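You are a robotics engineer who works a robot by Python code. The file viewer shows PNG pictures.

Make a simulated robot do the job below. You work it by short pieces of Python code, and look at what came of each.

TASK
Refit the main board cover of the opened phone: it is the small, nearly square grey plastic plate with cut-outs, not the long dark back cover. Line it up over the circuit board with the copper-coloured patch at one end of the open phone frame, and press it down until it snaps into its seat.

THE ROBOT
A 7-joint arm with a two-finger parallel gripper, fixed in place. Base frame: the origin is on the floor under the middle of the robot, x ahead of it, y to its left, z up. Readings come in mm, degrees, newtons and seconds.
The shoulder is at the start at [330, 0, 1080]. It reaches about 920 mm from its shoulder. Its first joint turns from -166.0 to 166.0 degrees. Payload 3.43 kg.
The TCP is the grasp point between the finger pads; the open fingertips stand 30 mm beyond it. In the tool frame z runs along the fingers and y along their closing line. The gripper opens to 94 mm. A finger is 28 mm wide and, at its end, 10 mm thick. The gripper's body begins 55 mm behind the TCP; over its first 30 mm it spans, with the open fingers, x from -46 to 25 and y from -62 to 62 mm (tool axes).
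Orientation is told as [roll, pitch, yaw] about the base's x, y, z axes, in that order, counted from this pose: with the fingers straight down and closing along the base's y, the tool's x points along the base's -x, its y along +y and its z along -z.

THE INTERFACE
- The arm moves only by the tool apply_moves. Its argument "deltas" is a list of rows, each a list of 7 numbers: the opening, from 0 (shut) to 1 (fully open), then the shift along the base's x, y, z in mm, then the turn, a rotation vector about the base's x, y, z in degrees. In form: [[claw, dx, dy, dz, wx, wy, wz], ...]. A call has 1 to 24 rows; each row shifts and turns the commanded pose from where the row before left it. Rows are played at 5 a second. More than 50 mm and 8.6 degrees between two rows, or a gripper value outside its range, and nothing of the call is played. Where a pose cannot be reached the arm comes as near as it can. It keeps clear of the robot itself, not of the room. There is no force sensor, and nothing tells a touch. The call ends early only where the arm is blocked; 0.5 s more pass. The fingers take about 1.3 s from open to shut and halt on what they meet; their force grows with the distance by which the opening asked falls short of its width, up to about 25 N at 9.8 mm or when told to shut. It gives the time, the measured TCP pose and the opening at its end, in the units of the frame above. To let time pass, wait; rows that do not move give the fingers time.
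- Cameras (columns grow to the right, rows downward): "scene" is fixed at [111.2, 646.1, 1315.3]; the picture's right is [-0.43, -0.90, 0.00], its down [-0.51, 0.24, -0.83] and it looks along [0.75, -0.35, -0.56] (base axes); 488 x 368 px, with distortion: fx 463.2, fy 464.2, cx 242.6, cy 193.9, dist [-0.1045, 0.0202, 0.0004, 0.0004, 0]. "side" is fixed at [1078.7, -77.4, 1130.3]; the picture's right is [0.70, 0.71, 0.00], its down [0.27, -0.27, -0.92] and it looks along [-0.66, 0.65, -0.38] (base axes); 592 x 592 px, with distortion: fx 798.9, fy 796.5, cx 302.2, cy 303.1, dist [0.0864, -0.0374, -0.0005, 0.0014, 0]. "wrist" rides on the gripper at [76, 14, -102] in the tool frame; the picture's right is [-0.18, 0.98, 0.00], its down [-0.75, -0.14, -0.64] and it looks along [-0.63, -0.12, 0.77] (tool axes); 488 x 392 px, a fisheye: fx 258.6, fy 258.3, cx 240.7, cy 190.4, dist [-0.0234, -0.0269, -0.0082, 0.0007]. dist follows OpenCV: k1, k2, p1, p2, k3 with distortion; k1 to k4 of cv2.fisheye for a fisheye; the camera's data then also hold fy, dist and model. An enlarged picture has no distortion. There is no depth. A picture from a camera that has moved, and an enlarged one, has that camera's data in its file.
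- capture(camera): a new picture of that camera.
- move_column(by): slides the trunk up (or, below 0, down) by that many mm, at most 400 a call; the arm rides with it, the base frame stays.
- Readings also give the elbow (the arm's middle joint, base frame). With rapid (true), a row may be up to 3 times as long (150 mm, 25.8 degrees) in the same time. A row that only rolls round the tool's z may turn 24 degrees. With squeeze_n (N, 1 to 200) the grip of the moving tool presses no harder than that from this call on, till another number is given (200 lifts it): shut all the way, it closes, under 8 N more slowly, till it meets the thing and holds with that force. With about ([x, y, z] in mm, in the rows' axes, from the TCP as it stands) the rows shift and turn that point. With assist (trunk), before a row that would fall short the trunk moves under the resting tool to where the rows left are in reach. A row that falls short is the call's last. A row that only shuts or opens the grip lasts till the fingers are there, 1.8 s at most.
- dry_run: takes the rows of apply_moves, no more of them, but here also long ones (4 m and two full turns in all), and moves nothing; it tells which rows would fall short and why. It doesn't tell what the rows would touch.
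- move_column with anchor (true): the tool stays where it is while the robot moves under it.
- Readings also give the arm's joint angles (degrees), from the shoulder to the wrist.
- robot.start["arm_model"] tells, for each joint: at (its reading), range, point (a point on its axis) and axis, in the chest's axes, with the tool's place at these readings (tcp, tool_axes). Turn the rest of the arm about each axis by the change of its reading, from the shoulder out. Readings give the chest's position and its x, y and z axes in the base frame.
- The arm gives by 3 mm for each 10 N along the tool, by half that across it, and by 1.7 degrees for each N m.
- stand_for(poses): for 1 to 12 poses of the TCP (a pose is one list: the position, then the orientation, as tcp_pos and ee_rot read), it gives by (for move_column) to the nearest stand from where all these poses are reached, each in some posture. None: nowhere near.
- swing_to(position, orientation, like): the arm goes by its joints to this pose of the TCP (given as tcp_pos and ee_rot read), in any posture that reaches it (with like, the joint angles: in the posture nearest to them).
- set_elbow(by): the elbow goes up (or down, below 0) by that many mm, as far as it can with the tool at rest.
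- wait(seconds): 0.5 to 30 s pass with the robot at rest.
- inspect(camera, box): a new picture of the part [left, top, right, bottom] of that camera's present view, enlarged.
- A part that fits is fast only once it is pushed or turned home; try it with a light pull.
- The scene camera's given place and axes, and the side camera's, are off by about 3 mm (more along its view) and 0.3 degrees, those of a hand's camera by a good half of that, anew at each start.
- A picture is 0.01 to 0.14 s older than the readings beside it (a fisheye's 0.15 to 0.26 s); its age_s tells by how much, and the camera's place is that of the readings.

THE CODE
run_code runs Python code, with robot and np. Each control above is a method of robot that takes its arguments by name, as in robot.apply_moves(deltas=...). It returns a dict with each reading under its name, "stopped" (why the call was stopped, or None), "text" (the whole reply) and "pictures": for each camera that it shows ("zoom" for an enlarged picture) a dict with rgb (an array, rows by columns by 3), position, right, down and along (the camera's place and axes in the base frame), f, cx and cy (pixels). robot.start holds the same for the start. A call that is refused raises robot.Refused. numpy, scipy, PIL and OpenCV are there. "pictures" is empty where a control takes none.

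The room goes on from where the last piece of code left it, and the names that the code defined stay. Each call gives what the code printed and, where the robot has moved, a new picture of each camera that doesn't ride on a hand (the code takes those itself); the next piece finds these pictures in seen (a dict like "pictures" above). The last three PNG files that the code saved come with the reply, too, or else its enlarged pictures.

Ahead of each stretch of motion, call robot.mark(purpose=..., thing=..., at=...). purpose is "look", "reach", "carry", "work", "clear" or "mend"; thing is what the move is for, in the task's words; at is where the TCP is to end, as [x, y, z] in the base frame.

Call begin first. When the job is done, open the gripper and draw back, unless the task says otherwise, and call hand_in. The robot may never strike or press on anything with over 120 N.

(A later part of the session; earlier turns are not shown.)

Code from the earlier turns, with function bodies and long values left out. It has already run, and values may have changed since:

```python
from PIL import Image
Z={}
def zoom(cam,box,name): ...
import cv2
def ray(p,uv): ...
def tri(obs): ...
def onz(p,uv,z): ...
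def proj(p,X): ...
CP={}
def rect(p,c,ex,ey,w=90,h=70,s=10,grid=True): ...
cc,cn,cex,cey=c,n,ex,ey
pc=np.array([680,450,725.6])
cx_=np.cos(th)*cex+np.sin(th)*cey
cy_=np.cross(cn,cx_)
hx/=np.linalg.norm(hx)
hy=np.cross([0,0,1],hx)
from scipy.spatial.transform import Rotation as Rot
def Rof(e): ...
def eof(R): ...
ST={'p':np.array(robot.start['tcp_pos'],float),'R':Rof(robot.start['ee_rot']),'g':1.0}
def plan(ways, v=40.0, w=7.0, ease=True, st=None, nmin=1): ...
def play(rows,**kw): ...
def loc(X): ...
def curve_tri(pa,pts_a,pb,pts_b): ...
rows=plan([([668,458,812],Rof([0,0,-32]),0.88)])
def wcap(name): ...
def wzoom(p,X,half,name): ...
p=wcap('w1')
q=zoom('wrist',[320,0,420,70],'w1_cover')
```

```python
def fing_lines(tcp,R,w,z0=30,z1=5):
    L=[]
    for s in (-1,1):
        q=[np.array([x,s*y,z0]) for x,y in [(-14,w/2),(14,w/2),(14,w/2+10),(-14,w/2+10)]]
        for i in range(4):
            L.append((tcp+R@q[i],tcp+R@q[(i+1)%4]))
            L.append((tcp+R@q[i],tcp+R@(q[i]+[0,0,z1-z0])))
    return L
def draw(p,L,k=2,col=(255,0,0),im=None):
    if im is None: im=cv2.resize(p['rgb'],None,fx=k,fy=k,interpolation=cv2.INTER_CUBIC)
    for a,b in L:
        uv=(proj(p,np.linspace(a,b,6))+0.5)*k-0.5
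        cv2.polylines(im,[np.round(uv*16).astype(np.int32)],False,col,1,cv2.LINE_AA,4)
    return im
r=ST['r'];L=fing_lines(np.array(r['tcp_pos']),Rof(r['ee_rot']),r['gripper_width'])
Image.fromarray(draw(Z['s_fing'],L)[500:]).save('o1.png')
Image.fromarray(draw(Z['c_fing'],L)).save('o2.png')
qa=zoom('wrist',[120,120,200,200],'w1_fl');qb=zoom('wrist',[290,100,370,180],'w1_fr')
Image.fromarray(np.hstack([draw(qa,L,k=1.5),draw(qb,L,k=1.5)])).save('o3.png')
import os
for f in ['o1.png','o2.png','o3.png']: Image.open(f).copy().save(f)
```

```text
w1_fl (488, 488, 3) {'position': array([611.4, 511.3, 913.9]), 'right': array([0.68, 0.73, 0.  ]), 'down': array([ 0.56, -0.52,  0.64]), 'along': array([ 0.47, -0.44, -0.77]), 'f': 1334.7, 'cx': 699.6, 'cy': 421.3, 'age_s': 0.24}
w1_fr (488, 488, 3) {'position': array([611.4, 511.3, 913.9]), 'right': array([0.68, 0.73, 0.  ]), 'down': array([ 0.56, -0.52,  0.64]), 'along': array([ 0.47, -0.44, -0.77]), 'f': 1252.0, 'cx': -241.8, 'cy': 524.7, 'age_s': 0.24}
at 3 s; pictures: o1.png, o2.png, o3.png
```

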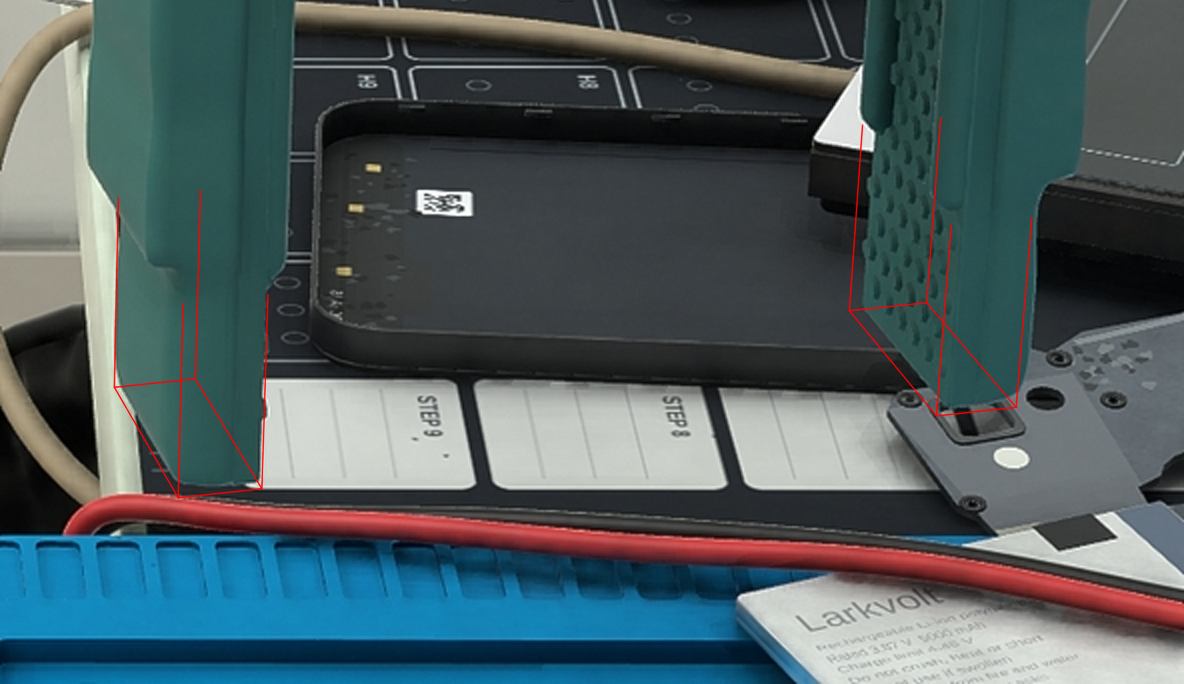

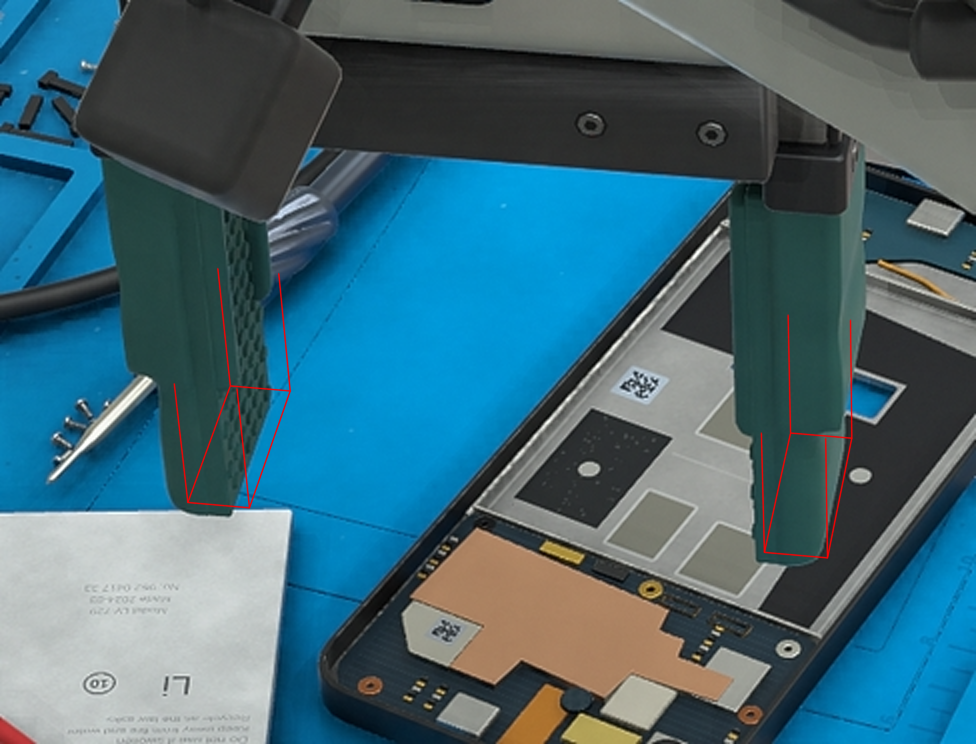

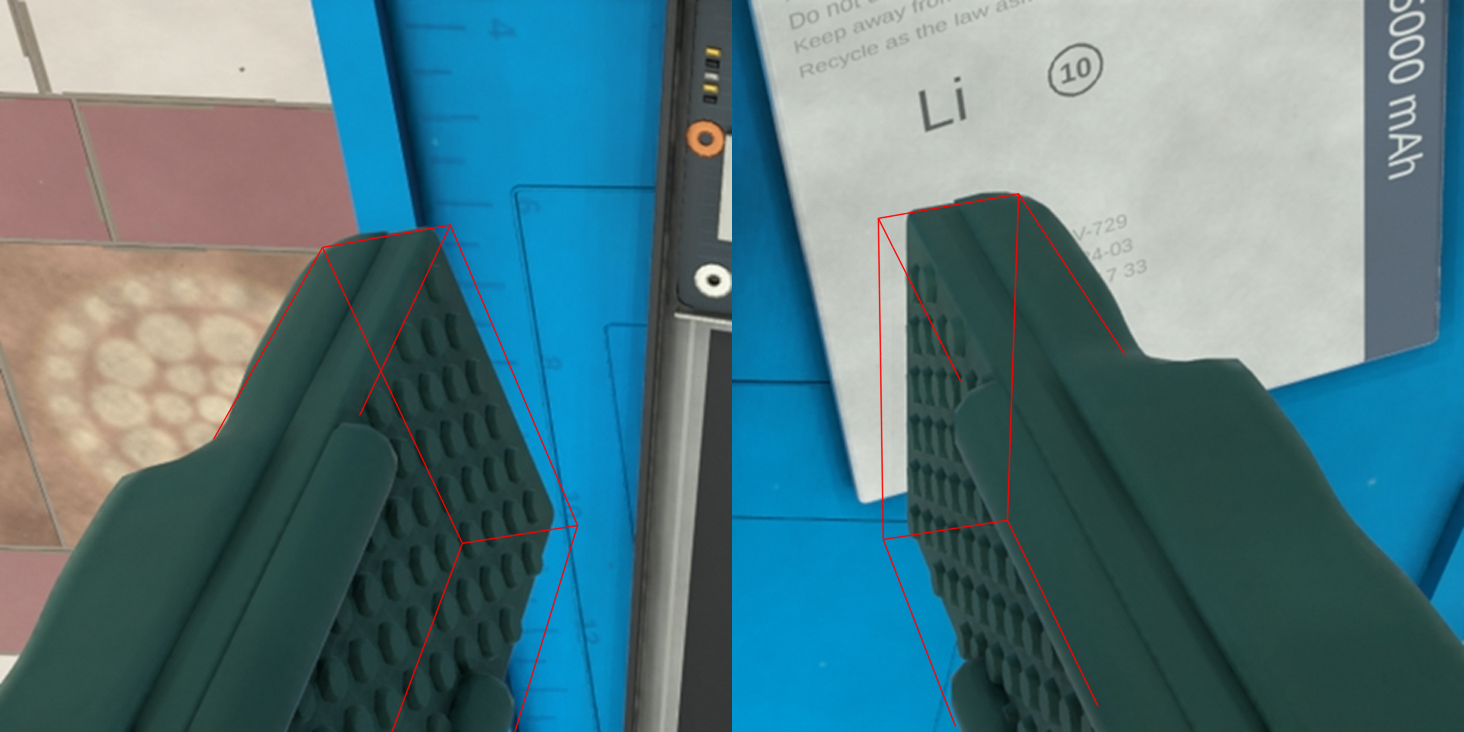

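```python
def Rfrom(ydir,n):
    z=-np.array(n,float);z/=np.linalg.norm(z);y=np.array(ydir,float);y-=z*(y@z);y/=np.linalg.norm(y)
    return np.stack([np.cross(y,z),y,z],1)
Rg=Rfrom(cx_,cn);g0=cc-0.5*cx_-3*cy_
pre=g0+cn*(30+38)
print(eof(Rg),pre)
rows=plan([(pre,Rg,0.84)],v=32)
print(len(rows),robot.dry_run(deltas=rows)['text'])
robot.mark(purpose='reach',thing='main board cover',at=list(map(float,pre)))
r=play(rows)
p=wcap('w2')
q=wzoom(p,cc-4*cy_,80,'w2_cover')
```

```text
[  4.09   9.38 -26.41] [673.   585.3  793.73]
6 every row is in reach
stopped None | cmd [673.   585.3  793.73] [  4.09   9.38 -26.41] | meas [671.5, 583.4, 793.6] [4.2, 9.4, -26.5] w 83.1 q [-79.2, 82.8, 86.8, 36.8, -72.9, -85.7, 68.5]
w2_cover (488, 488, 3) {'position': array([622.1, 617.3, 907.1]), 'right': array([0.61, 0.79, 0.04]), 'down': array([ 0.67, -0.54,  0.5 ]), 'along': array([ 0.42, -0.28, -0.87]), 'f': 682.3, 'cx': 239.4, 'cy': 449.4, 'age_s': 0.242}
at 5 s; pictures: scene, side, w2.png, w2_cover.png
```

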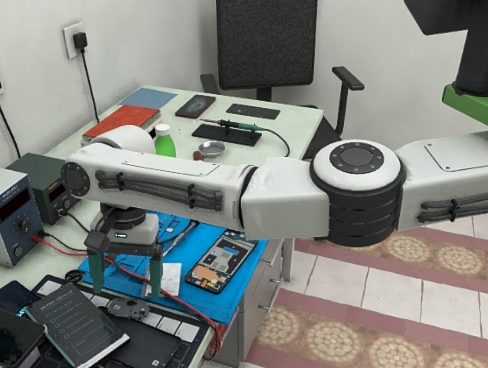

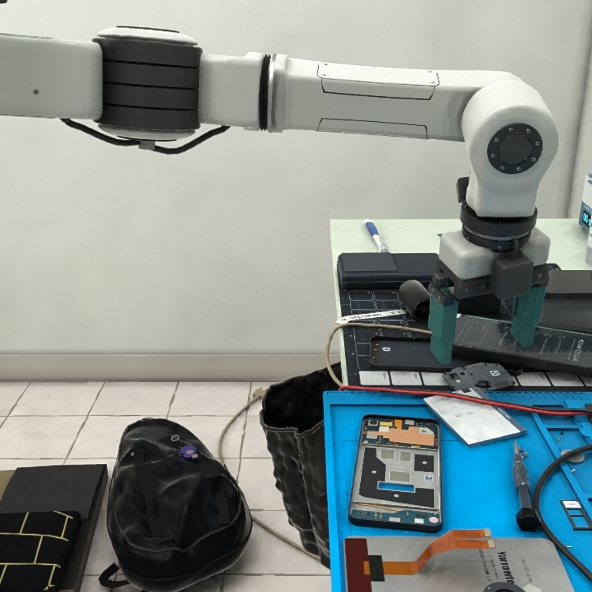

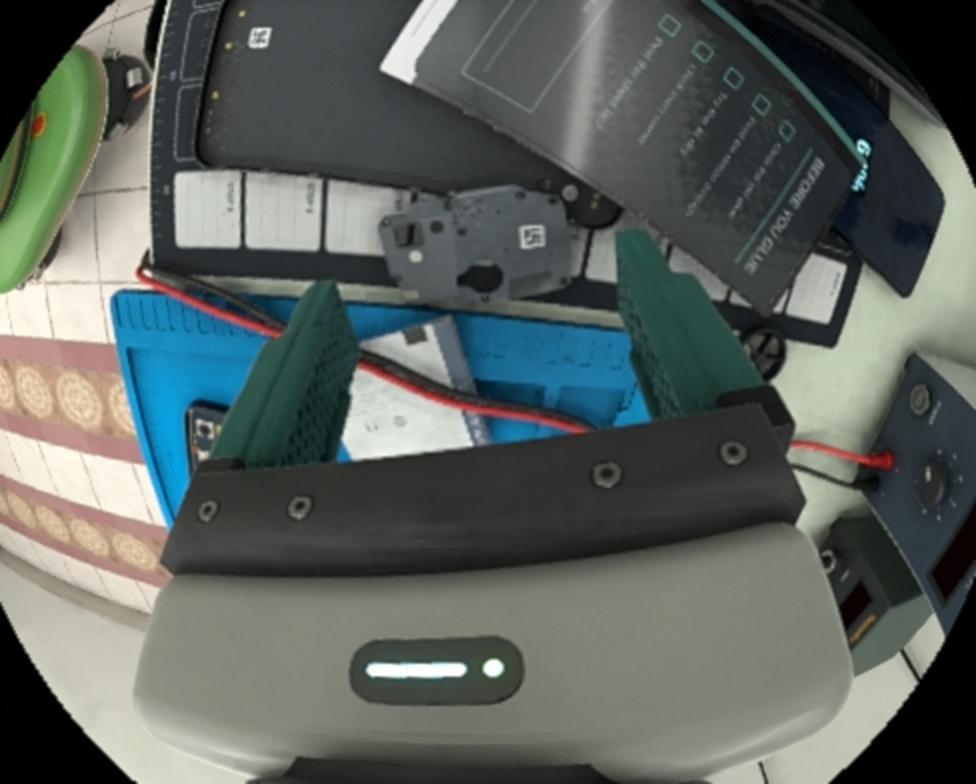

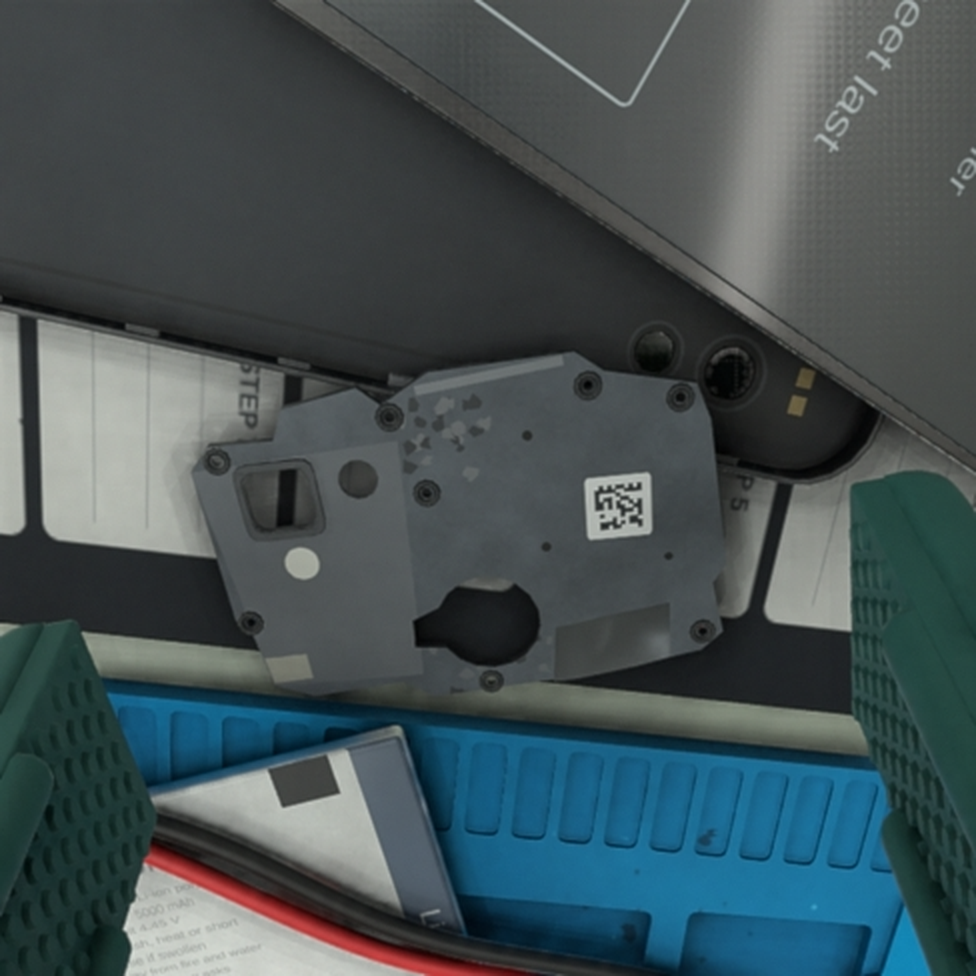

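```python
r=robot.capture(camera='wrist');print(r['text'])
q=wzoom(Z['w2'],cc-4*cy_,53,'w2_cover2')
def up(name,k=2):
    a=Z[name]['rgb'];Image.fromarray(cv2.resize(a,None,fx=k,fy=k,interpolation=cv2.INTER_CUBIC)).save(name+'.png')
zoom('side',[435,335,525,405],'s_cover2');
a=Z['s_cover2']['rgb'];g=(255*(a/255.)**0.6).astype(np.uint8)
Image.fromarray(cv2.resize(g,None,fx=2,fy=2,interpolation=cv2.INTER_CUBIC)).save('s_cover2.png')
a=Z['c_cover2']['rgb'];g=(255*(a/255.)**0.6).astype(np.uint8)[90:300,80:430]
Image.fromarray(cv2.resize(g,None,fx=3,fy=3,interpolation=cv2.INTER_CUBIC)).save('c_cover2.png')
```

```text
taken
w2_cover2 (488, 488, 3) {'position': array([622.1, 617.3, 907.1]), 'right': array([0.61, 0.79, 0.04]), 'down': array([ 0.67, -0.54,  0.5 ]), 'along': array([ 0.42, -0.28, -0.87]), 'f': 1091.4, 'cx': 237.3, 'cy': 550.1, 'age_s': 0.242}
s_cover2 (592, 592, 3) {'position': array([1078.7,  -77.4, 1130.3]), 'right': array([0.7 , 0.71, 0.  ]), 'down': array([ 0.27, -0.27, -0.92]), 'along': array([-0.66,  0.65, -0.38]), 'f': 5319.2, 'cx': -880.5, 'cy': -148.9, 'age_s': 0.093}
at 5 s; pictures: w2_cover2.png, s_cover2.png, c_cover2.png
```

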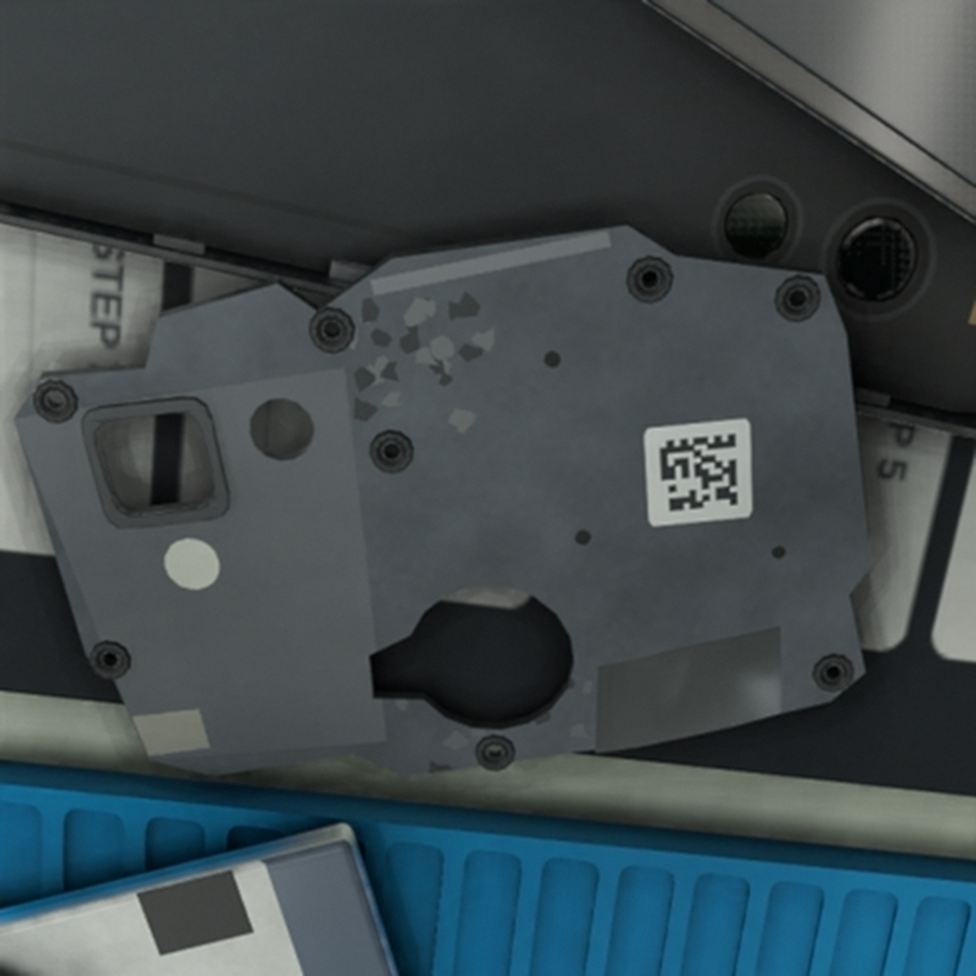

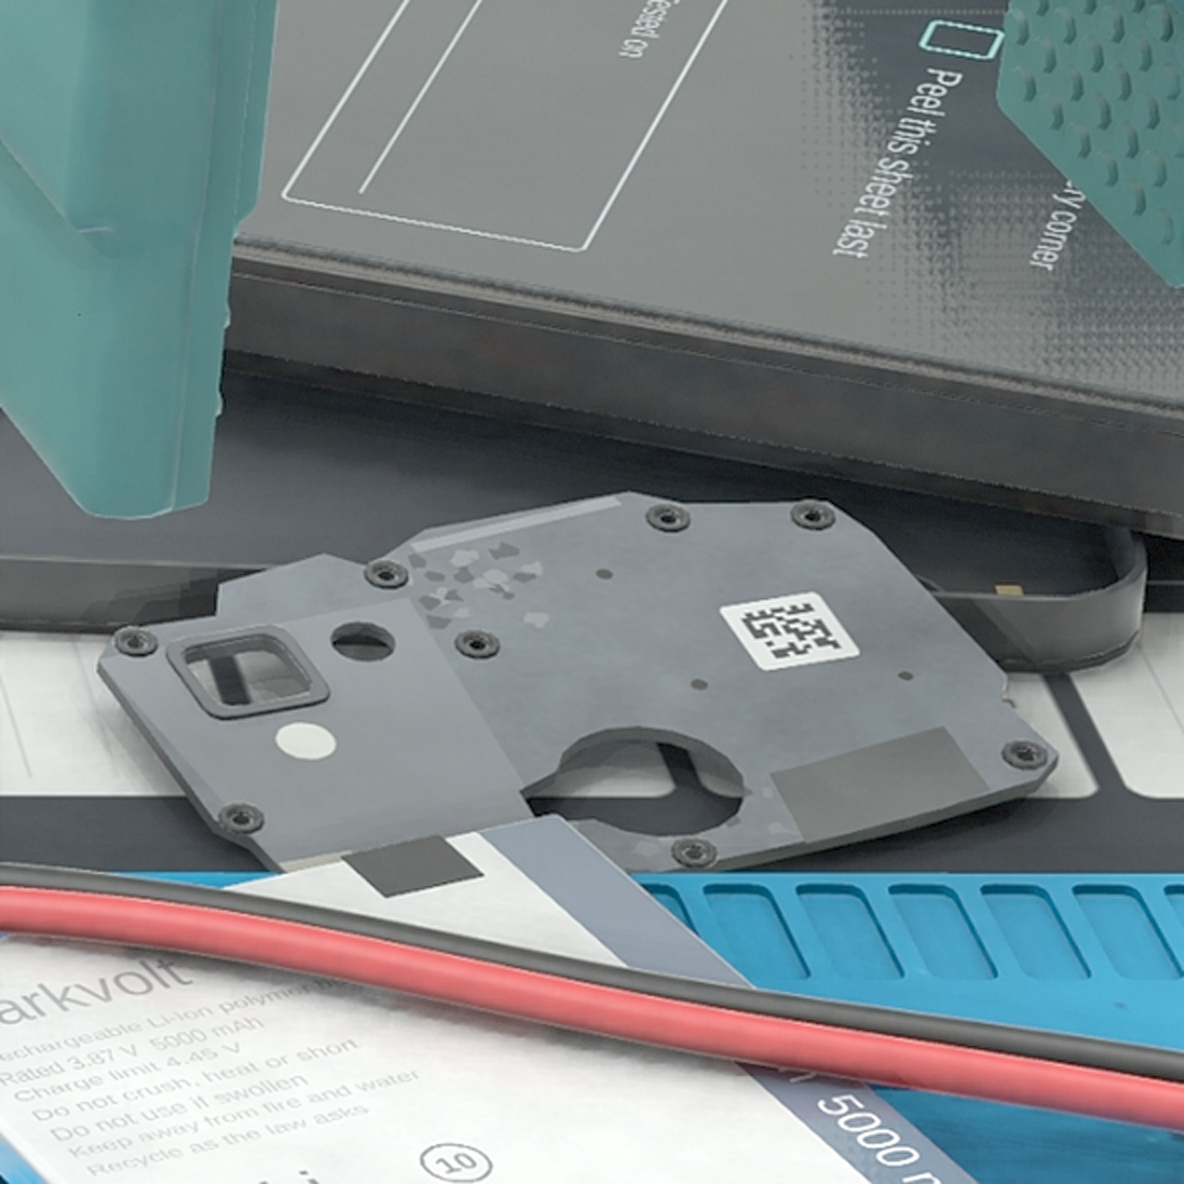

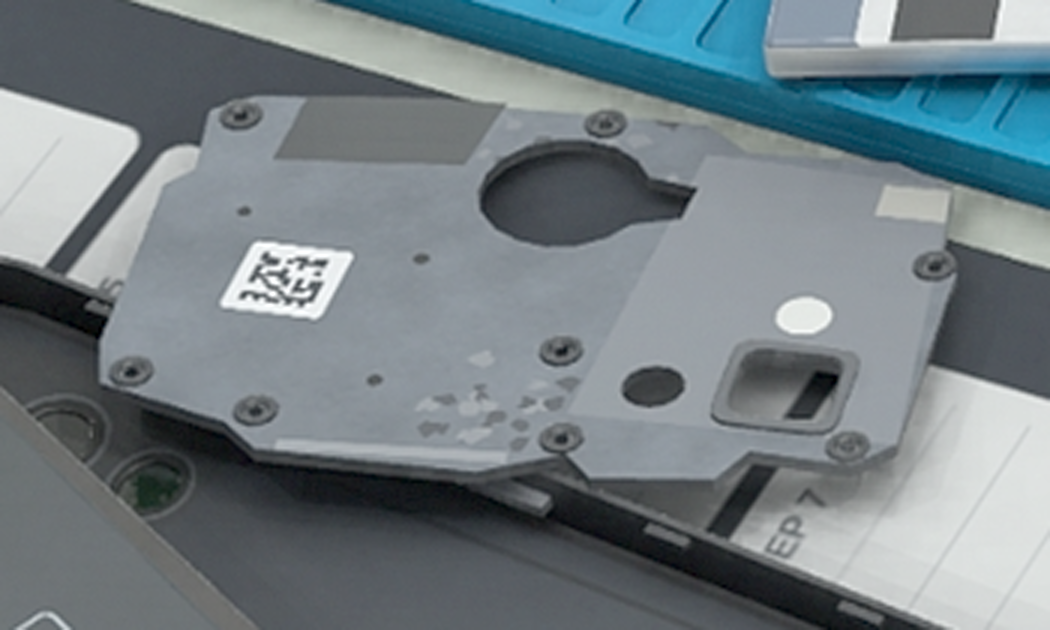

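```python
def gam(a,g=0.65): return (255*(a/255.)**g).astype(np.uint8)
def big(name,k=2,g=0.65): return cv2.resize(gam(Z[name]['rgb'],g),None,fx=k,fy=k,interpolation=cv2.INTER_CUBIC)
zoom('side',[422,305,548,400],'s_f2');zoom('scene',[80,265,170,330],'c_f2')
zoom('wrist',[120,120,200,200],'w2_fl');zoom('wrist',[290,100,370,180],'w2_fr')
Image.fromarray(big('s_f2')).save('a1.png');Image.fromarray(big('c_f2',3)).save('a2.png')
Image.fromarray(np.hstack([big('w2_fl',1.5),big('w2_fr',1.5)])).save('a3.png')
```

```text
s_f2 (592, 592, 3) {'position': array([1078.7,  -77.4, 1130.3]), 'right': array([0.7 , 0.71, 0.  ]), 'down': array([ 0.27, -0.27, -0.92]), 'along': array([-0.66,  0.65, -0.38]), 'f': 3803.9, 'cx': -568.2, 'cy': 60.7, 'age_s': 0.093}
c_f2 (372, 488, 3) {'position': array([ 111.2,  646.1, 1315.3]), 'right': array([-0.43, -0.9 ,  0.  ]), 'down': array([-0.51,  0.24, -0.83]), 'along': array([ 0.75, -0.35, -0.56]), 'f': 2422.9, 'cx': 869.6, 'cy': -363.5, 'age_s': 0.091}
w2_fl (488, 488, 3) {'position': array([622.1, 617.3, 907.1]), 'right': array([0.61, 0.79, 0.04]), 'down': array([ 0.67, -0.54,  0.5 ]), 'along': array([ 0.42, -0.28, -0.87]), 'f': 1334.7, 'cx': 699.6, 'cy': 421.3, 'age_s': 0.242}
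w2_fr (488, 488, 3) {'position': array([622.1, 617.3, 907.1]), 'right': array([0.61, 0.79, 0.04]), 'down': array([ 0.67, -0.54,  0.5 ]), 'along': array([ 0.42, -0.28, -0.87]), 'f': 1252.0, 'cx': -241.8, 'cy': 524.7, 'age_s': 0.242}
at 5 s; pictures: a1.png, a2.png, a3.png
```

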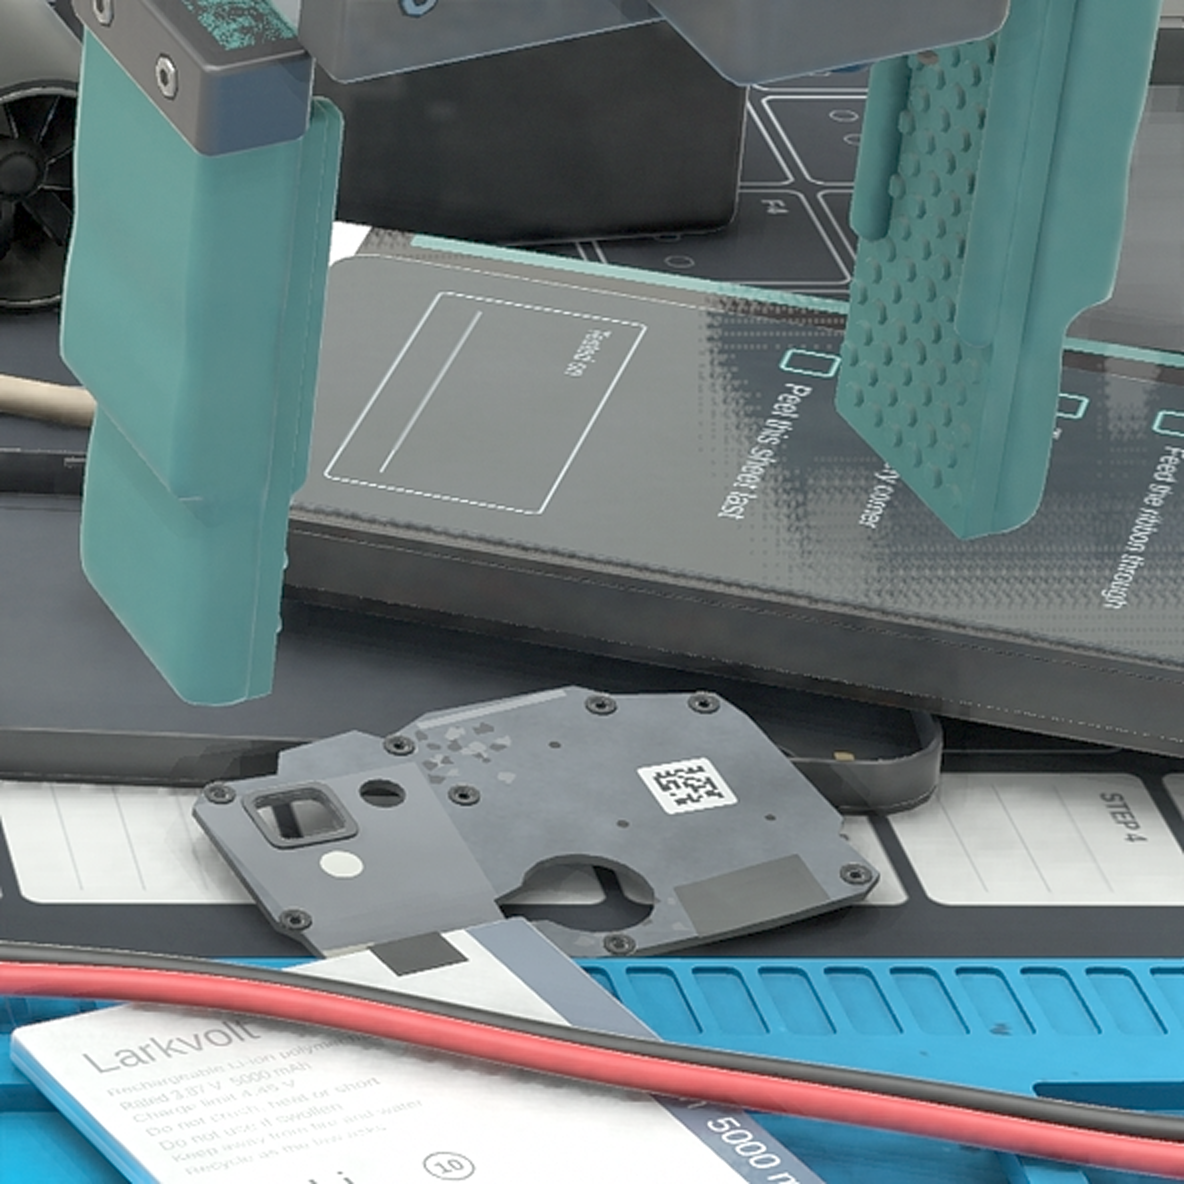

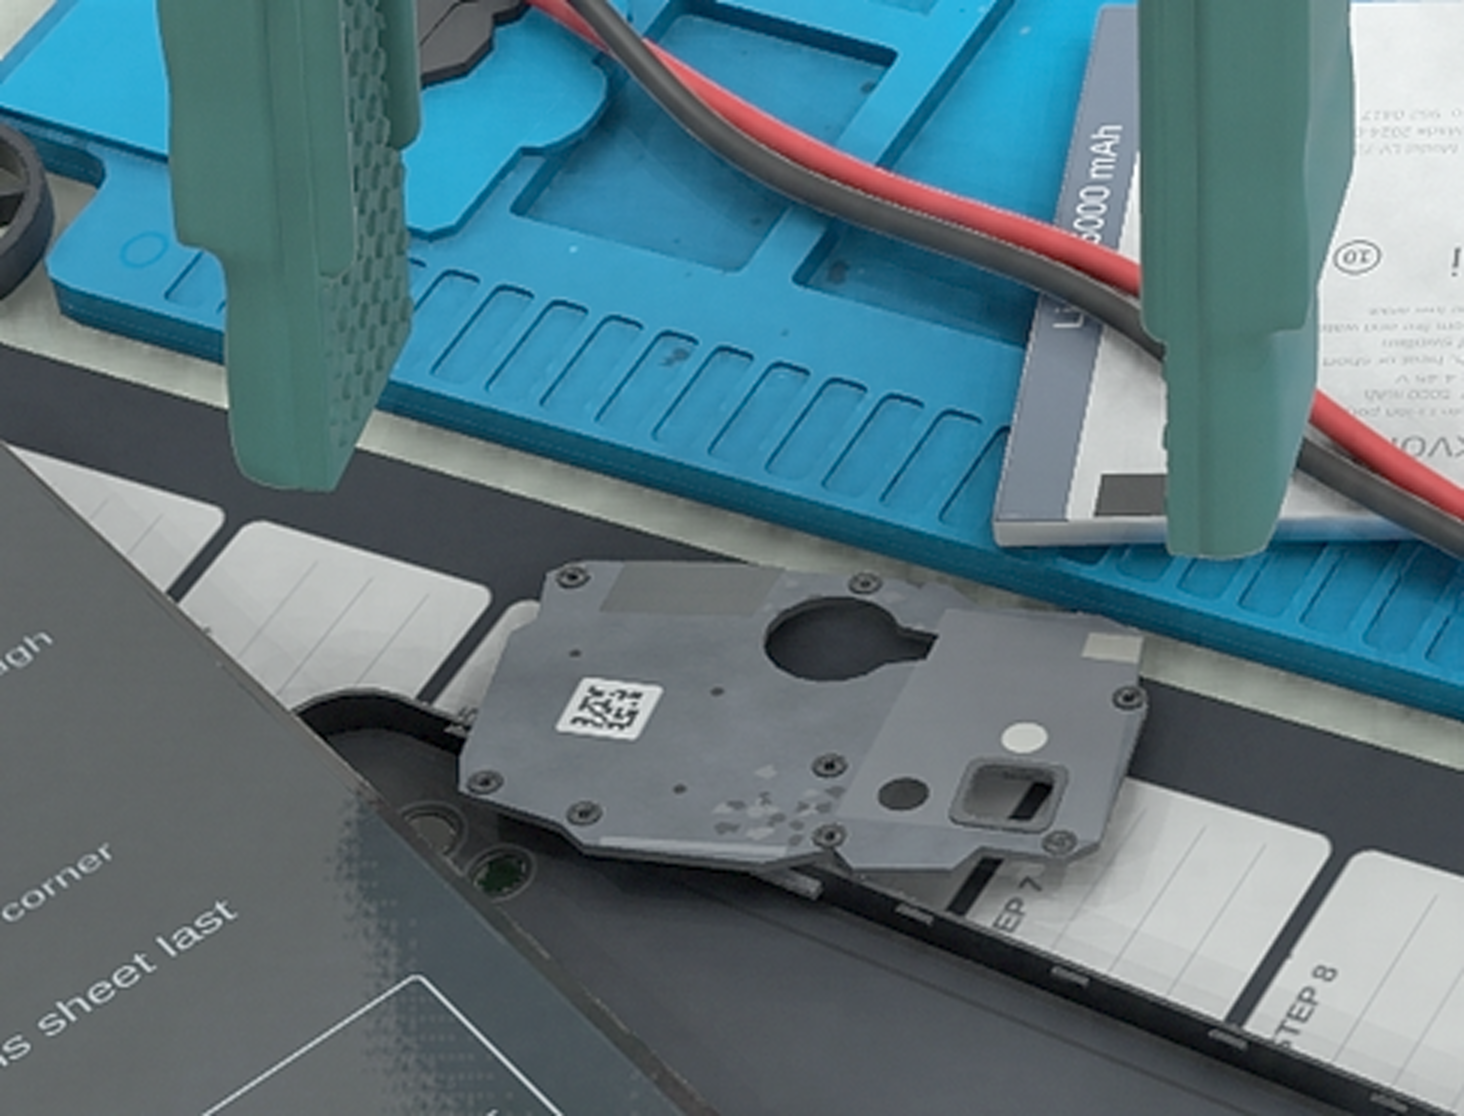

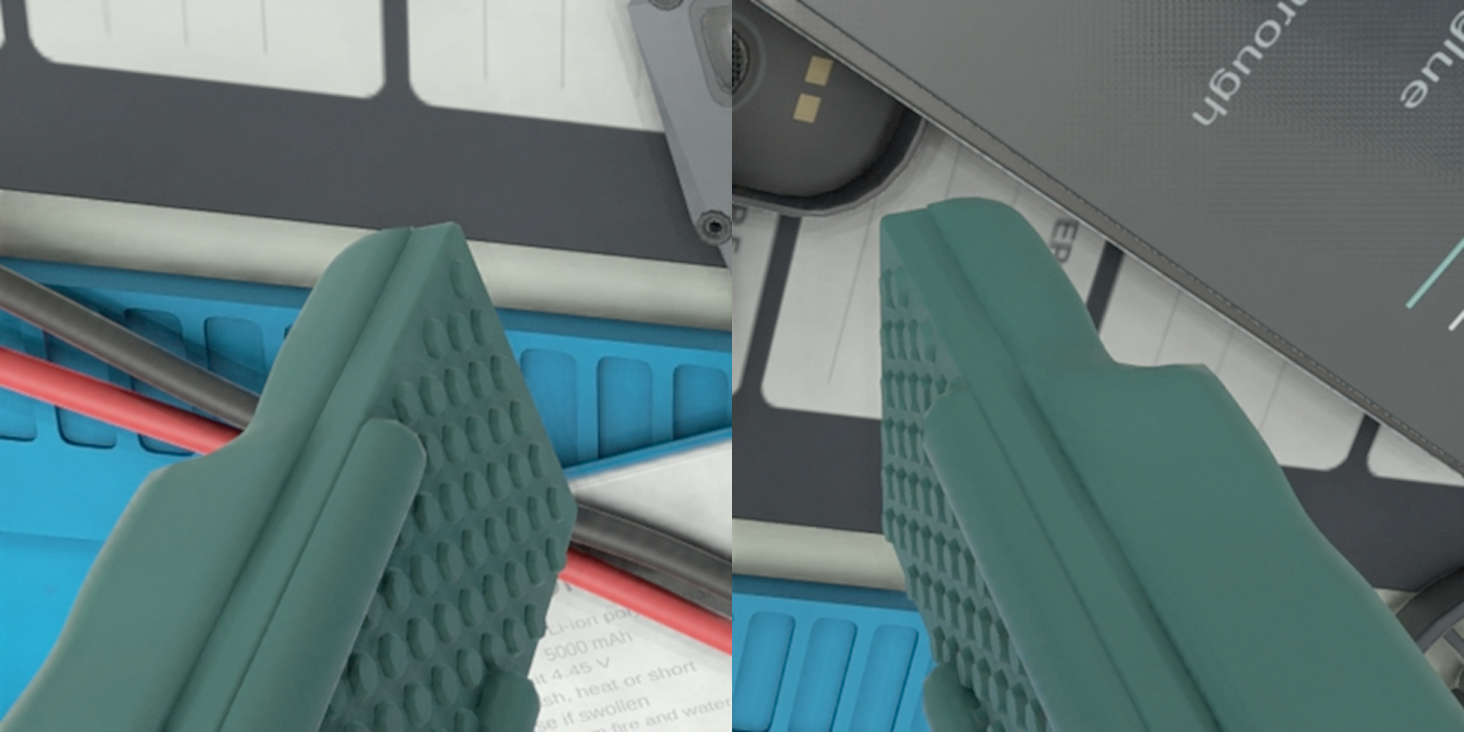

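```python
def Rc(p): 
    M=np.stack([p['right'],p['down'],p['along']],1);u,s,vt=np.linalg.svd(M);return u@vt
w0=robot.start['pictures']['wrist']
# mount from the three poses
for nm,tp,ro in [('w0',robot.start['tcp_pos'],robot.start['ee_rot']),('w1',Z['w1']['tcp'],Z['w1']['rot']),('w2',Z['w2']['tcp'],Z['w2']['rot'])]:
    p=Z[nm];R=Rof(ro);print(nm,R.T@(p['position']-np.array(tp)),np.round(R.T@Rc(p),4).tolist())
print(ST['r']['text'])
```

```text
w0 [  78.     13.42 -102.72] [[-0.1848, -0.7537, -0.6307], [0.9828, -0.1429, -0.1172], [-0.0018, -0.6415, 0.7671]]
w1 [  75.91   15.35 -101.94] [[-0.185, -0.7542, -0.6301], [0.9827, -0.1411, -0.1196], [0.0013, -0.6413, 0.7673]]
w2 [  77.08   15.76 -101.4 ] [[-0.1827, -0.7527, -0.6325], [0.9832, -0.1402, -0.1171], [-0.0006, -0.6433, 0.7656]]
t: 5.4
tcp_pos: [671.5, 583.4, 793.6]
ee_rot: [4.2, 9.4, -26.5]
gripper_width: 83.1
joint angles: [-79.2, 82.8, 86.8, 36.8, -72.9, -85.7, 68.5]
elbow: [437.1, 354.1, 1035.4]
joints allow a turn about the tool's z of: [20.0, -240.0]
trunk travel left (down, up): [-275.0, 335.0]
chest position: [330.4, -0.5, 1077.7]
chest axes: [[1.0, 0.0, -0.0001], [0.0, 1.0, -0.0002], [0.0001, 0.0002, 1.0]]
at 5 s; pictures: none, as the robot has not moved
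```

```python
from scipy.optimize import least_squares
def px(uv,k,off=(0,0)): return ((uv[0]+0.5)/k-0.5+off[0],(uv[1]+0.5)/k-0.5+off[1])
OBS=[] # (picname,cam,pose,point,uv,sigma)
def add(pic,cam,pose,k,d,off=(0,0),sig=0.6):
    for n_,uv in d.items(): OBS.append((pic,cam,pose,n_,px(uv,k,off),sig))
add('w2_cover2','wrist',2,2,dict(A=(55,400),B=(332,329),C=(391,451),D=(650,279),E=(797,298),F=(833,672),G=(494,751),H=(110,659),dot=(191,563),s1=(552,359),s2=(583,537),s3=(778,552)))
add('w1_cover','wrist',1,2,dict(A=(124,435),B=(317,348),C=(320,454),D=(543,272),E=(638,276),F=(537,613),G=(304,701),H=(97,652),dot=(168,567),s1=(452,357),s2=(418,516),s3=(539,514)))
add('s_cover2','side',None,2,dict(A=(134,640),B=(386,574),C=(477,643),D=(668,517),E=(814,514),F=(1025,753),G=(694,853),H=(240,817),dot=(306,741),s1=(604,574),s2=(699,685),s3=(906,676)))
add('c_cover2','scene',None,3,dict(A=(848,445),B=(561,438),C=(561,350),D=(256,409),E=(130,370),F=(240,114),G=(606,123),H=(935,265),dot=(804,315),s1=(375,380),s2=(421,259),s3=(244,211)),off=(80,90))
add('w1_board','wrist',1,2,dict(lens=(232,400),o1=(403,354),o2=(736,408),o3=(159,520),w=(167,651),y=(400,697),k=(675,744),pQR=(656,541),d2=(573,871),d1=(223,948)))
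add('s_board','side',None,1,dict(lens=(135,217),o1=(246,215),o2=(468,231),o3=(88,280),w=(93,336),y=(273,355),k=(493,373),pQR=(437,273),d2=(440,458),d1=(142,514)),sig=0.9)
add('c_board','scene',None,1,dict(lens=(294,268),o1=(216,270),o2=(87,220),o3=(352,241),w=(379,195),y=(283,154),k=(167,107),pQR=(140,182),d2=(240,69),d1=(429,74)),sig=0.9)
# finger corners: 'f'+sign x+sign y
add('w1_fl','wrist',1,1.5,{'f+-':(431,229),'f--':(553,514)},sig=2)
add('w1_fr','wrist',1,1.5,{'f++':(177,211),'f-+':(177,527)},sig=2)
add('s_fing','side',1,2,{'f++':(864,807),'f-+':(941,905),'f--':(260,981)},sig=1.5)
add('c_fing','scene',1,2,{'f++':(232,515),'f-+':(272,390),'f+-':(757,560)},sig=1.5)
add('s_f2','side',2,2,{'f++':(836,407),'f-+':(964,540),'f--':(270,693)},sig=1.2)
add('c_f2','scene',2,3,{'f++':(333,490),'f-+':(411,325),'f+-':(1169,553)},sig=1.2)
add('w2_fl','wrist',2,1.5,{'f+-':(457,223),'f--':(576,508)},sig=2)
add('w2_fr','wrist',2,1.5,{'f++':(150,216),'f-+':(152,533)},sig=2)
Mt=np.array([76.,14,-102]);MR=np.mean([Rof(ro).T@Rc(Z[nm]) for nm,ro in [('w0',robot.start['ee_rot']),('w1',Z['w1']['rot']),('w2',Z['w2']['rot'])]],0)
u,s,vt=np.linalg.svd(MR);MR=u@vt
POSE={}
def addpose(i,pic,g):
    p=Z[pic];R=Rc(p)@MR.T;t=p['position']-R@Mt
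    POSE[i]=dict(R=R,t=t,read=np.array(p['tcp']),g=g)
addpose(1,'w1',85.5);addpose(2,'w2',81.6)
FIX={c:(np.array(robot.start['pictures'][c]['position']),Rc(robot.start['pictures'][c])) for c in ('scene','side')}
def rv(v): return Rot.from_rotvec(v,degrees=True).as_matrix()
def BA(verbose=True):
    global SOL
    names=sorted({o[3] for o in OBS if not o[3].startswith('f') or len(o[3])!=3 or o[3][1] not in '+-'})
    X0=[tri([(Z[o[0]],o[4]) for o in OBS if o[3]==n_])[0] for n_ in names]
    ids=sorted(POSE)
    def unpack(x):
        S={};S['scene']=(FIX['scene'][0]+x[0:3],rv(x[3:6])@FIX['scene'][1]);S['side']=(FIX['side'][0]+x[6:9],rv(x[9:12])@FIX['side'][1])
        S['mount']=(Mt+x[12:15],rv(x[15:18])@MR);S['a']=13.5+x[18];S['tz']=30+x[19]
        j=20;S['pose']={}
        for i in ids:
            S['pose'][i]=(POSE[i]['t']+x[j:j+3],rv(x[j+3:j+6])@POSE[i]['R'],POSE[i]['g']+x[j+6]);j+=7
        S['X']={n_:x[j+3*m:j+3*m+3] for m,n_ in enumerate(names)};return S
    def res(x,ret=False):
        S=unpack(x);r=[];det=[]
        for pic,cam,i,n_,uv,sg in OBS:
            if cam=='wrist':
                t,R,g=S['pose'][i];o=t+R@S['mount'][0];C=R@S['mount'][1]
            else: o,C=S[cam]
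            if n_ in S['X']: X=S['X'][n_]
            else:
                t,R,g=S['pose'][i];X=t+R@np.array([S['a']*(1 if n_[1]=='+' else -1),g/2*(1 if n_[2]=='+' else -1),S['tz']])
            c=C.T@(X-o);p=Z[pic];e=np.array([c[0]/c[2]*p['f']+p['cx']-uv[0],c[1]/c[2]*p['f']+p['cy']-uv[1]])
            r+=list(e/sg);det.append((pic,n_,e))
        if ret: return det
        r+=list(x[0:3]/3)+list(x[3:6]/0.25)+list(x[6:9]/3)+list(x[9:12]/0.25)+list(x[12:15]/1.7)+list(x[15:18]/0.17)+[x[18]/1,x[19]/0.2]
        j=20
        for i in ids:
            r+=list(x[j:j+3]/0.7)+list(x[j+3:j+6]/0.1)+[x[j+6]/2]+list((S['pose'][i][0]-POSE[i]['read'])/1.0);j+=7
        return np.array(r)
    x0=np.concatenate([np.zeros(20+7*len(ids)),np.ravel(X0)])
    s=least_squares(res,x0,loss='soft_l1',f_scale=2)
    SOL=unpack(s.x)
    if verbose:
        print('cost',s.cost,len(s.fun)-len(s.x));print('scene',s.x[:6],'side',s.x[6:12],'mount',s.x[12:18],'a,tz',SOL['a'],SOL['tz'])
        for m,i in enumerate(ids): print('pose',i,SOL['pose'][i][0],eof(SOL['pose'][i][1]),round(SOL['pose'][i][2],2),'d',s.x[20+7*m:27+7*m])
        print([(a,b,np.round(e,1).tolist()) for a,b,e in res(s.x,True) if np.abs(e).max()>1.5])
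    return s
def cal(pic,cam,i=None):
    p=dict(Z[pic])
    if cam=='wrist':
        t,R,g=SOL['pose'][i];o=t+R@SOL['mount'][0];C=R@SOL['mount'][1]
    else: o,C=SOL[cam]
    p['position']=o;p['right'],p['down'],p['along']=C.T;return p
s=BA()
for k,v in SOL['X'].items(): print(k,v)
```

```text
cost 67.99698779733194 136
scene [ 0.52 -0.67 -0.66 -0.14 -0.03  0.01] side [ 0.05  1.89 -1.16 -0.07  0.04  0.1 ] mount [ 1.27  0.74 -3.2  -0.11  0.06 -0.16] a,tz 13.784783053300323 30.018014436703606
pose 1 [667.17 458.7  811.64] [  0.02   0.19 -32.24] 87.22 d [-0.79 -0.39 -0.03  0.01  0.01  0.01  1.72]
pose 2 [672.06 584.91 793.61] [  4.22   9.29 -26.43] 84.34 d [ 0.55 -0.61  0.2   0.01 -0.02 -0.01  2.74]
[('s_board', 'lens', [2.0, 0.2]), ('w1_fl', 'f+-', [3.3, -2.2]), ('w1_fl', 'f--', [4.1, 1.2]), ('w1_fr', 'f++', [-6.5, 2.6]), ('w1_fr', 'f-+', [-5.7, -1.1]), ('s_fing', 'f++', [4.6, -2.5]), ('s_fing', 'f-+', [9.2, 0.3]), ('s_fing', 'f--', [-7.2, 0.3]), ('c_fing', 'f++', [-4.8, -0.1]), ('c_fing', 'f-+', [-4.2, 4.8]), ('c_fing', 'f+-', [5.0, 1.3]), ('w2_fl', 'f+-', [-1.9, -0.3]), ('w2_fl', 'f--', [-0.3, 3.5]), ('w2_fr', 'f++', [-1.5, 1.5]), ('w2_fr', 'f-+', [-0.7, -3.3])]
A [637.39 572.95 727.63]
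B [646.71 594.4  729.31]
C [657.39 591.93 727.81]
D [658.89 616.63 731.01]
E [667.23 625.11 731.26]
F [696.99 610.46 725.87]
G [685.12 581.92 723.18]
H [657.03 560.56 723.65]
d1 [700.96 382.43 724.51]
d2 [722.96 425.18 724.64]
dot [654.79 572.28 725.26]
k [715.92 447.51 726.27]
lens [649.51 440.66 728.47]
o1 [658.98 456.81 726.1 ]
o2 [687.4  478.82 726.01]
o3 [654.02 423.71 726.  ]
pQR [693.03 463.12 727.32]
s1 [659.34 606.91 729.43]
s2 [673.22 600.16 726.88]
s3 [684.49 612.6  727.33]
w [665.53 411.81 726.04]
y [688.61 427.54 726.01]
at 5 s; pictures: none, as the robot has not moved
```

```python
r=robot.wait(seconds=0.6);ST['r']=r;print(r['text'])
p=wcap('w3')
q=wzoom(Z['w2'],cc-4*cy_,53,'w3_cover2');q['tcp']=p['tcp']
zoom('side',[422,305,548,400],'s_f3');zoom('scene',[80,265,170,330],'c_f3')
zoom('wrist',[120,120,200,200],'w3_fl');zoom('wrist',[290,100,370,180],'w3_fr')
def track(a,b,uv,h=14):
    A=cv2.cvtColor(Z[a]['rgb'],cv2.COLOR_RGB2GRAY).astype(np.float32);B=cv2.cvtColor(Z[b]['rgb'],cv2.COLOR_RGB2GRAY).astype(np.float32)
    T=cv2.getRectSubPix(A,(2*h+1,2*h+1),tuple(map(float,uv)));S=cv2.getRectSubPix(B,(2*h+41,2*h+41),tuple(map(float,uv)))
    M=cv2.matchTemplate(S,T,cv2.TM_CCOEFF_NORMED);j,i=np.unravel_index(M.argmax(),M.shape)
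    def sub(m): return 0.5*(m[0]-m[2])/(m[0]-2*m[1]+m[2]) if len(m)==3 else 0
    return np.array([i-20+sub(M[j,i-1:i+2]),j-20+sub(M[j-1:j+2,i])]),M.max()
for a,b in [('w2_cover2','w3_cover2'),('s_f2','s_f3'),('c_f2','c_f3'),('w2_fl','w3_fl'),('w2_fr','w3_fr')]:
    for o in OBS:
        if o[0]==a: print(b,o[3],*track(a,b,o[4]))
```

```text
t: 6.0
tcp_pos: [672.0, 583.4, 795.3]
ee_rot: [4.2, 9.4, -26.5]
gripper_width: 79.1
joint angles: [-79.2, 82.9, 86.8, 36.7, -72.9, -85.7, 68.5]
elbow: [437.1, 354.1, 1035.4]
trunk travel left (down, up): [-275.0, 335.0]
chest position: [330.4, -0.5, 1077.7]
chest axes: [[1.0, 0.0, -0.0002], [0.0, 1.0, -0.0002], [0.0002, 0.0002, 1.0]]
w3_cover2 (488, 488, 3) {'position': array([622.4, 616.5, 907.9]), 'right': array([0.61, 0.79, 0.04]), 'down': array([ 0.67, -0.55,  0.5 ]), 'along': array([ 0.42, -0.28, -0.87]), 'f': 1091.4, 'cx': 237.3, 'cy': 550.1, 'age_s': 0.242}
s_f3 (592, 592, 3) {'position': array([1078.7,  -77.4, 1130.3]), 'right': array([0.7 , 0.71, 0.  ]), 'down': array([ 0.27, -0.27, -0.92]), 'along': array([-0.66,  0.65, -0.38]), 'f': 3803.9, 'cx': -568.2, 'cy': 60.7, 'age_s': 0.094}
c_f3 (372, 488, 3) {'position': array([ 111.2,  646.1, 1315.3]), 'right': array([-0.43, -0.9 ,  0.  ]), 'down': array([-0.51,  0.24, -0.83]), 'along': array([ 0.75, -0.35, -0.56]), 'f': 2422.9, 'cx': 869.6, 'cy': -363.5, 'age_s': 0.092}
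w3_fl (488, 488, 3) {'position': array([622.4, 616.5, 907.9]), 'right': array([0.61, 0.79, 0.04]), 'down': array([ 0.67, -0.55,  0.5 ]), 'along': array([ 0.42, -0.28, -0.87]), 'f': 1334.7, 'cx': 699.6, 'cy': 421.3, 'age_s': 0.242}
w3_fr (488, 488, 3) {'position': array([622.4, 616.5, 907.9]), 'right': array([0.61, 0.79, 0.04]), 'down': array([ 0.67, -0.55,  0.5 ]), 'along': array([ 0.42, -0.28, -0.87]), 'f': 1252.0, 'cx': -241.8, 'cy': 524.7, 'age_s': 0.242}
w3_cover2 A [ 2.66 -1.28] 0.9787743
w3_cover2 B [ 2.59 -1.24] 0.9725371
w3_cover2 C [ 2.46 -1.27] 0.9776597
w3_cover2 D [ 2.47 -1.46] 0.9651886
w3_cover2 E [ 2.3  -1.31] 0.9747326
w3_cover2 F [ 1.98 -1.37] 0.9813053
w3_cover2 G [ 2.26 -1.3 ] 0.9807667
w3_cover2 H [ 2.58 -1.19] 0.98211163
w3_cover2 dot [ 2.44 -1.31] 0.98385304
w3_cover2 s1 [ 2.39 -1.32] 0.97852355
w3_cover2 s2 [ 2.32 -1.33] 0.98161477
w3_cover2 s3 [ 2.19 -1.36] 0.9760735
s_f3 f++ [-1.35  8.26] 0.5367966
s_f3 f-+ [-6.76  0.13] 0.8526133
s_f3 f-- [ 7.87 -3.41] 0.97302264
c_f3 f++ [6.51 1.96] 0.930886
c_f3 f-+ [ 4.96 -6.1 ] 0.7402583
c_f3 f+- [-5.45 -0.1 ] 0.8497461
w3_fl f+- [17.93 -0.07] 0.9192927
w3_fl f-- [16.06  2.29] 0.972959
w3_fr f++ [-17.85   3.95] 0.87180716
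w3_fr f-+ [-18.16  -3.23] 0.9234751
at 6 s; pictures: scene, side, c_f3.png, w3_fl.png, w3_fr.png
```

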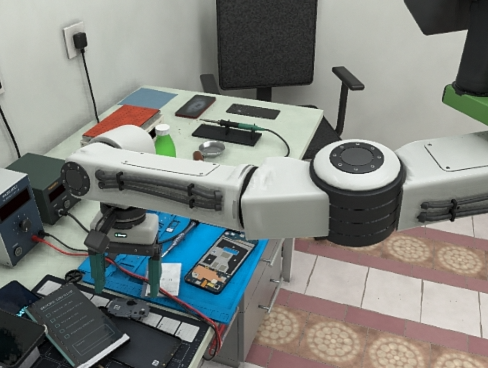

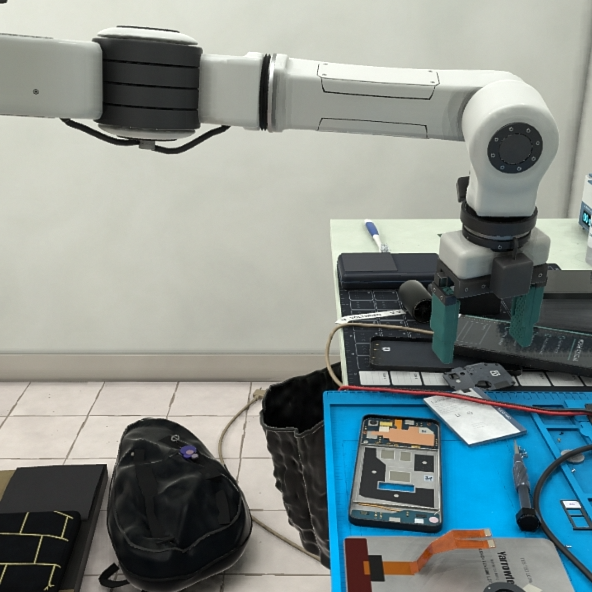

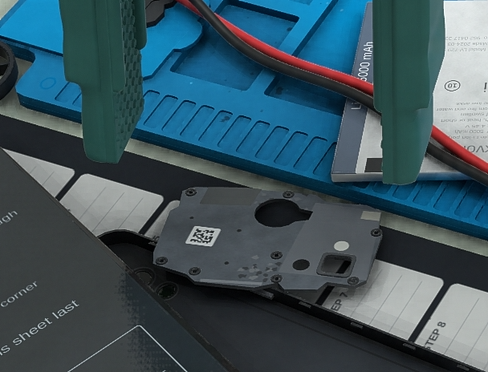

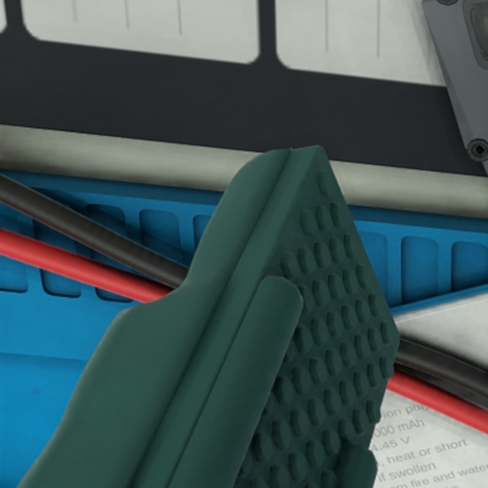

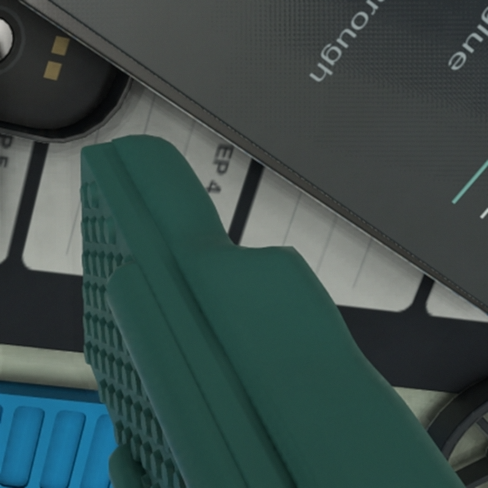

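```python
def crop(name,uv,h=30,k=6,g=0.65):
    a=cv2.getRectSubPix(gam(Z[name]['rgb'],g),(2*h+1,2*h+1),(float(round(uv[0])),float(round(uv[1]))))
    a=cv2.resize(a,None,fx=k,fy=k,interpolation=cv2.INTER_CUBIC)
    c_=((np.array(uv)-np.round(uv)+h+0.5)*k-0.5).astype(int)
    cv2.drawMarker(a,tuple(map(int,c_)),(255,0,0),cv2.MARKER_CROSS,12,1);return a
G={('s_f3','f++'):(411,203.3),('s_f3','f-+'):(475,270),('s_f3','f--'):(142.6,343.3),
   ('c_f3','f++'):(117.2,164.9),('c_f3','f-+'):(143,109.5),('c_f3','f+-'):(383.8,183.5),
   ('w3_fl','f+-'):(322.4,145.5),('w3_fl','f--'):(400,336),('w3_fr','f++'):(82,147.7),('w3_fr','f-+'):(84,357)}
ims=[crop(a,uv,h=22,k=6) for (a,b),uv in G.items()]
Image.fromarray(np.vstack([np.hstack(ims[:5]),np.hstack(ims[5:])])).save('crops.png')
```

```text
at 6 s; pictures: crops.png
```

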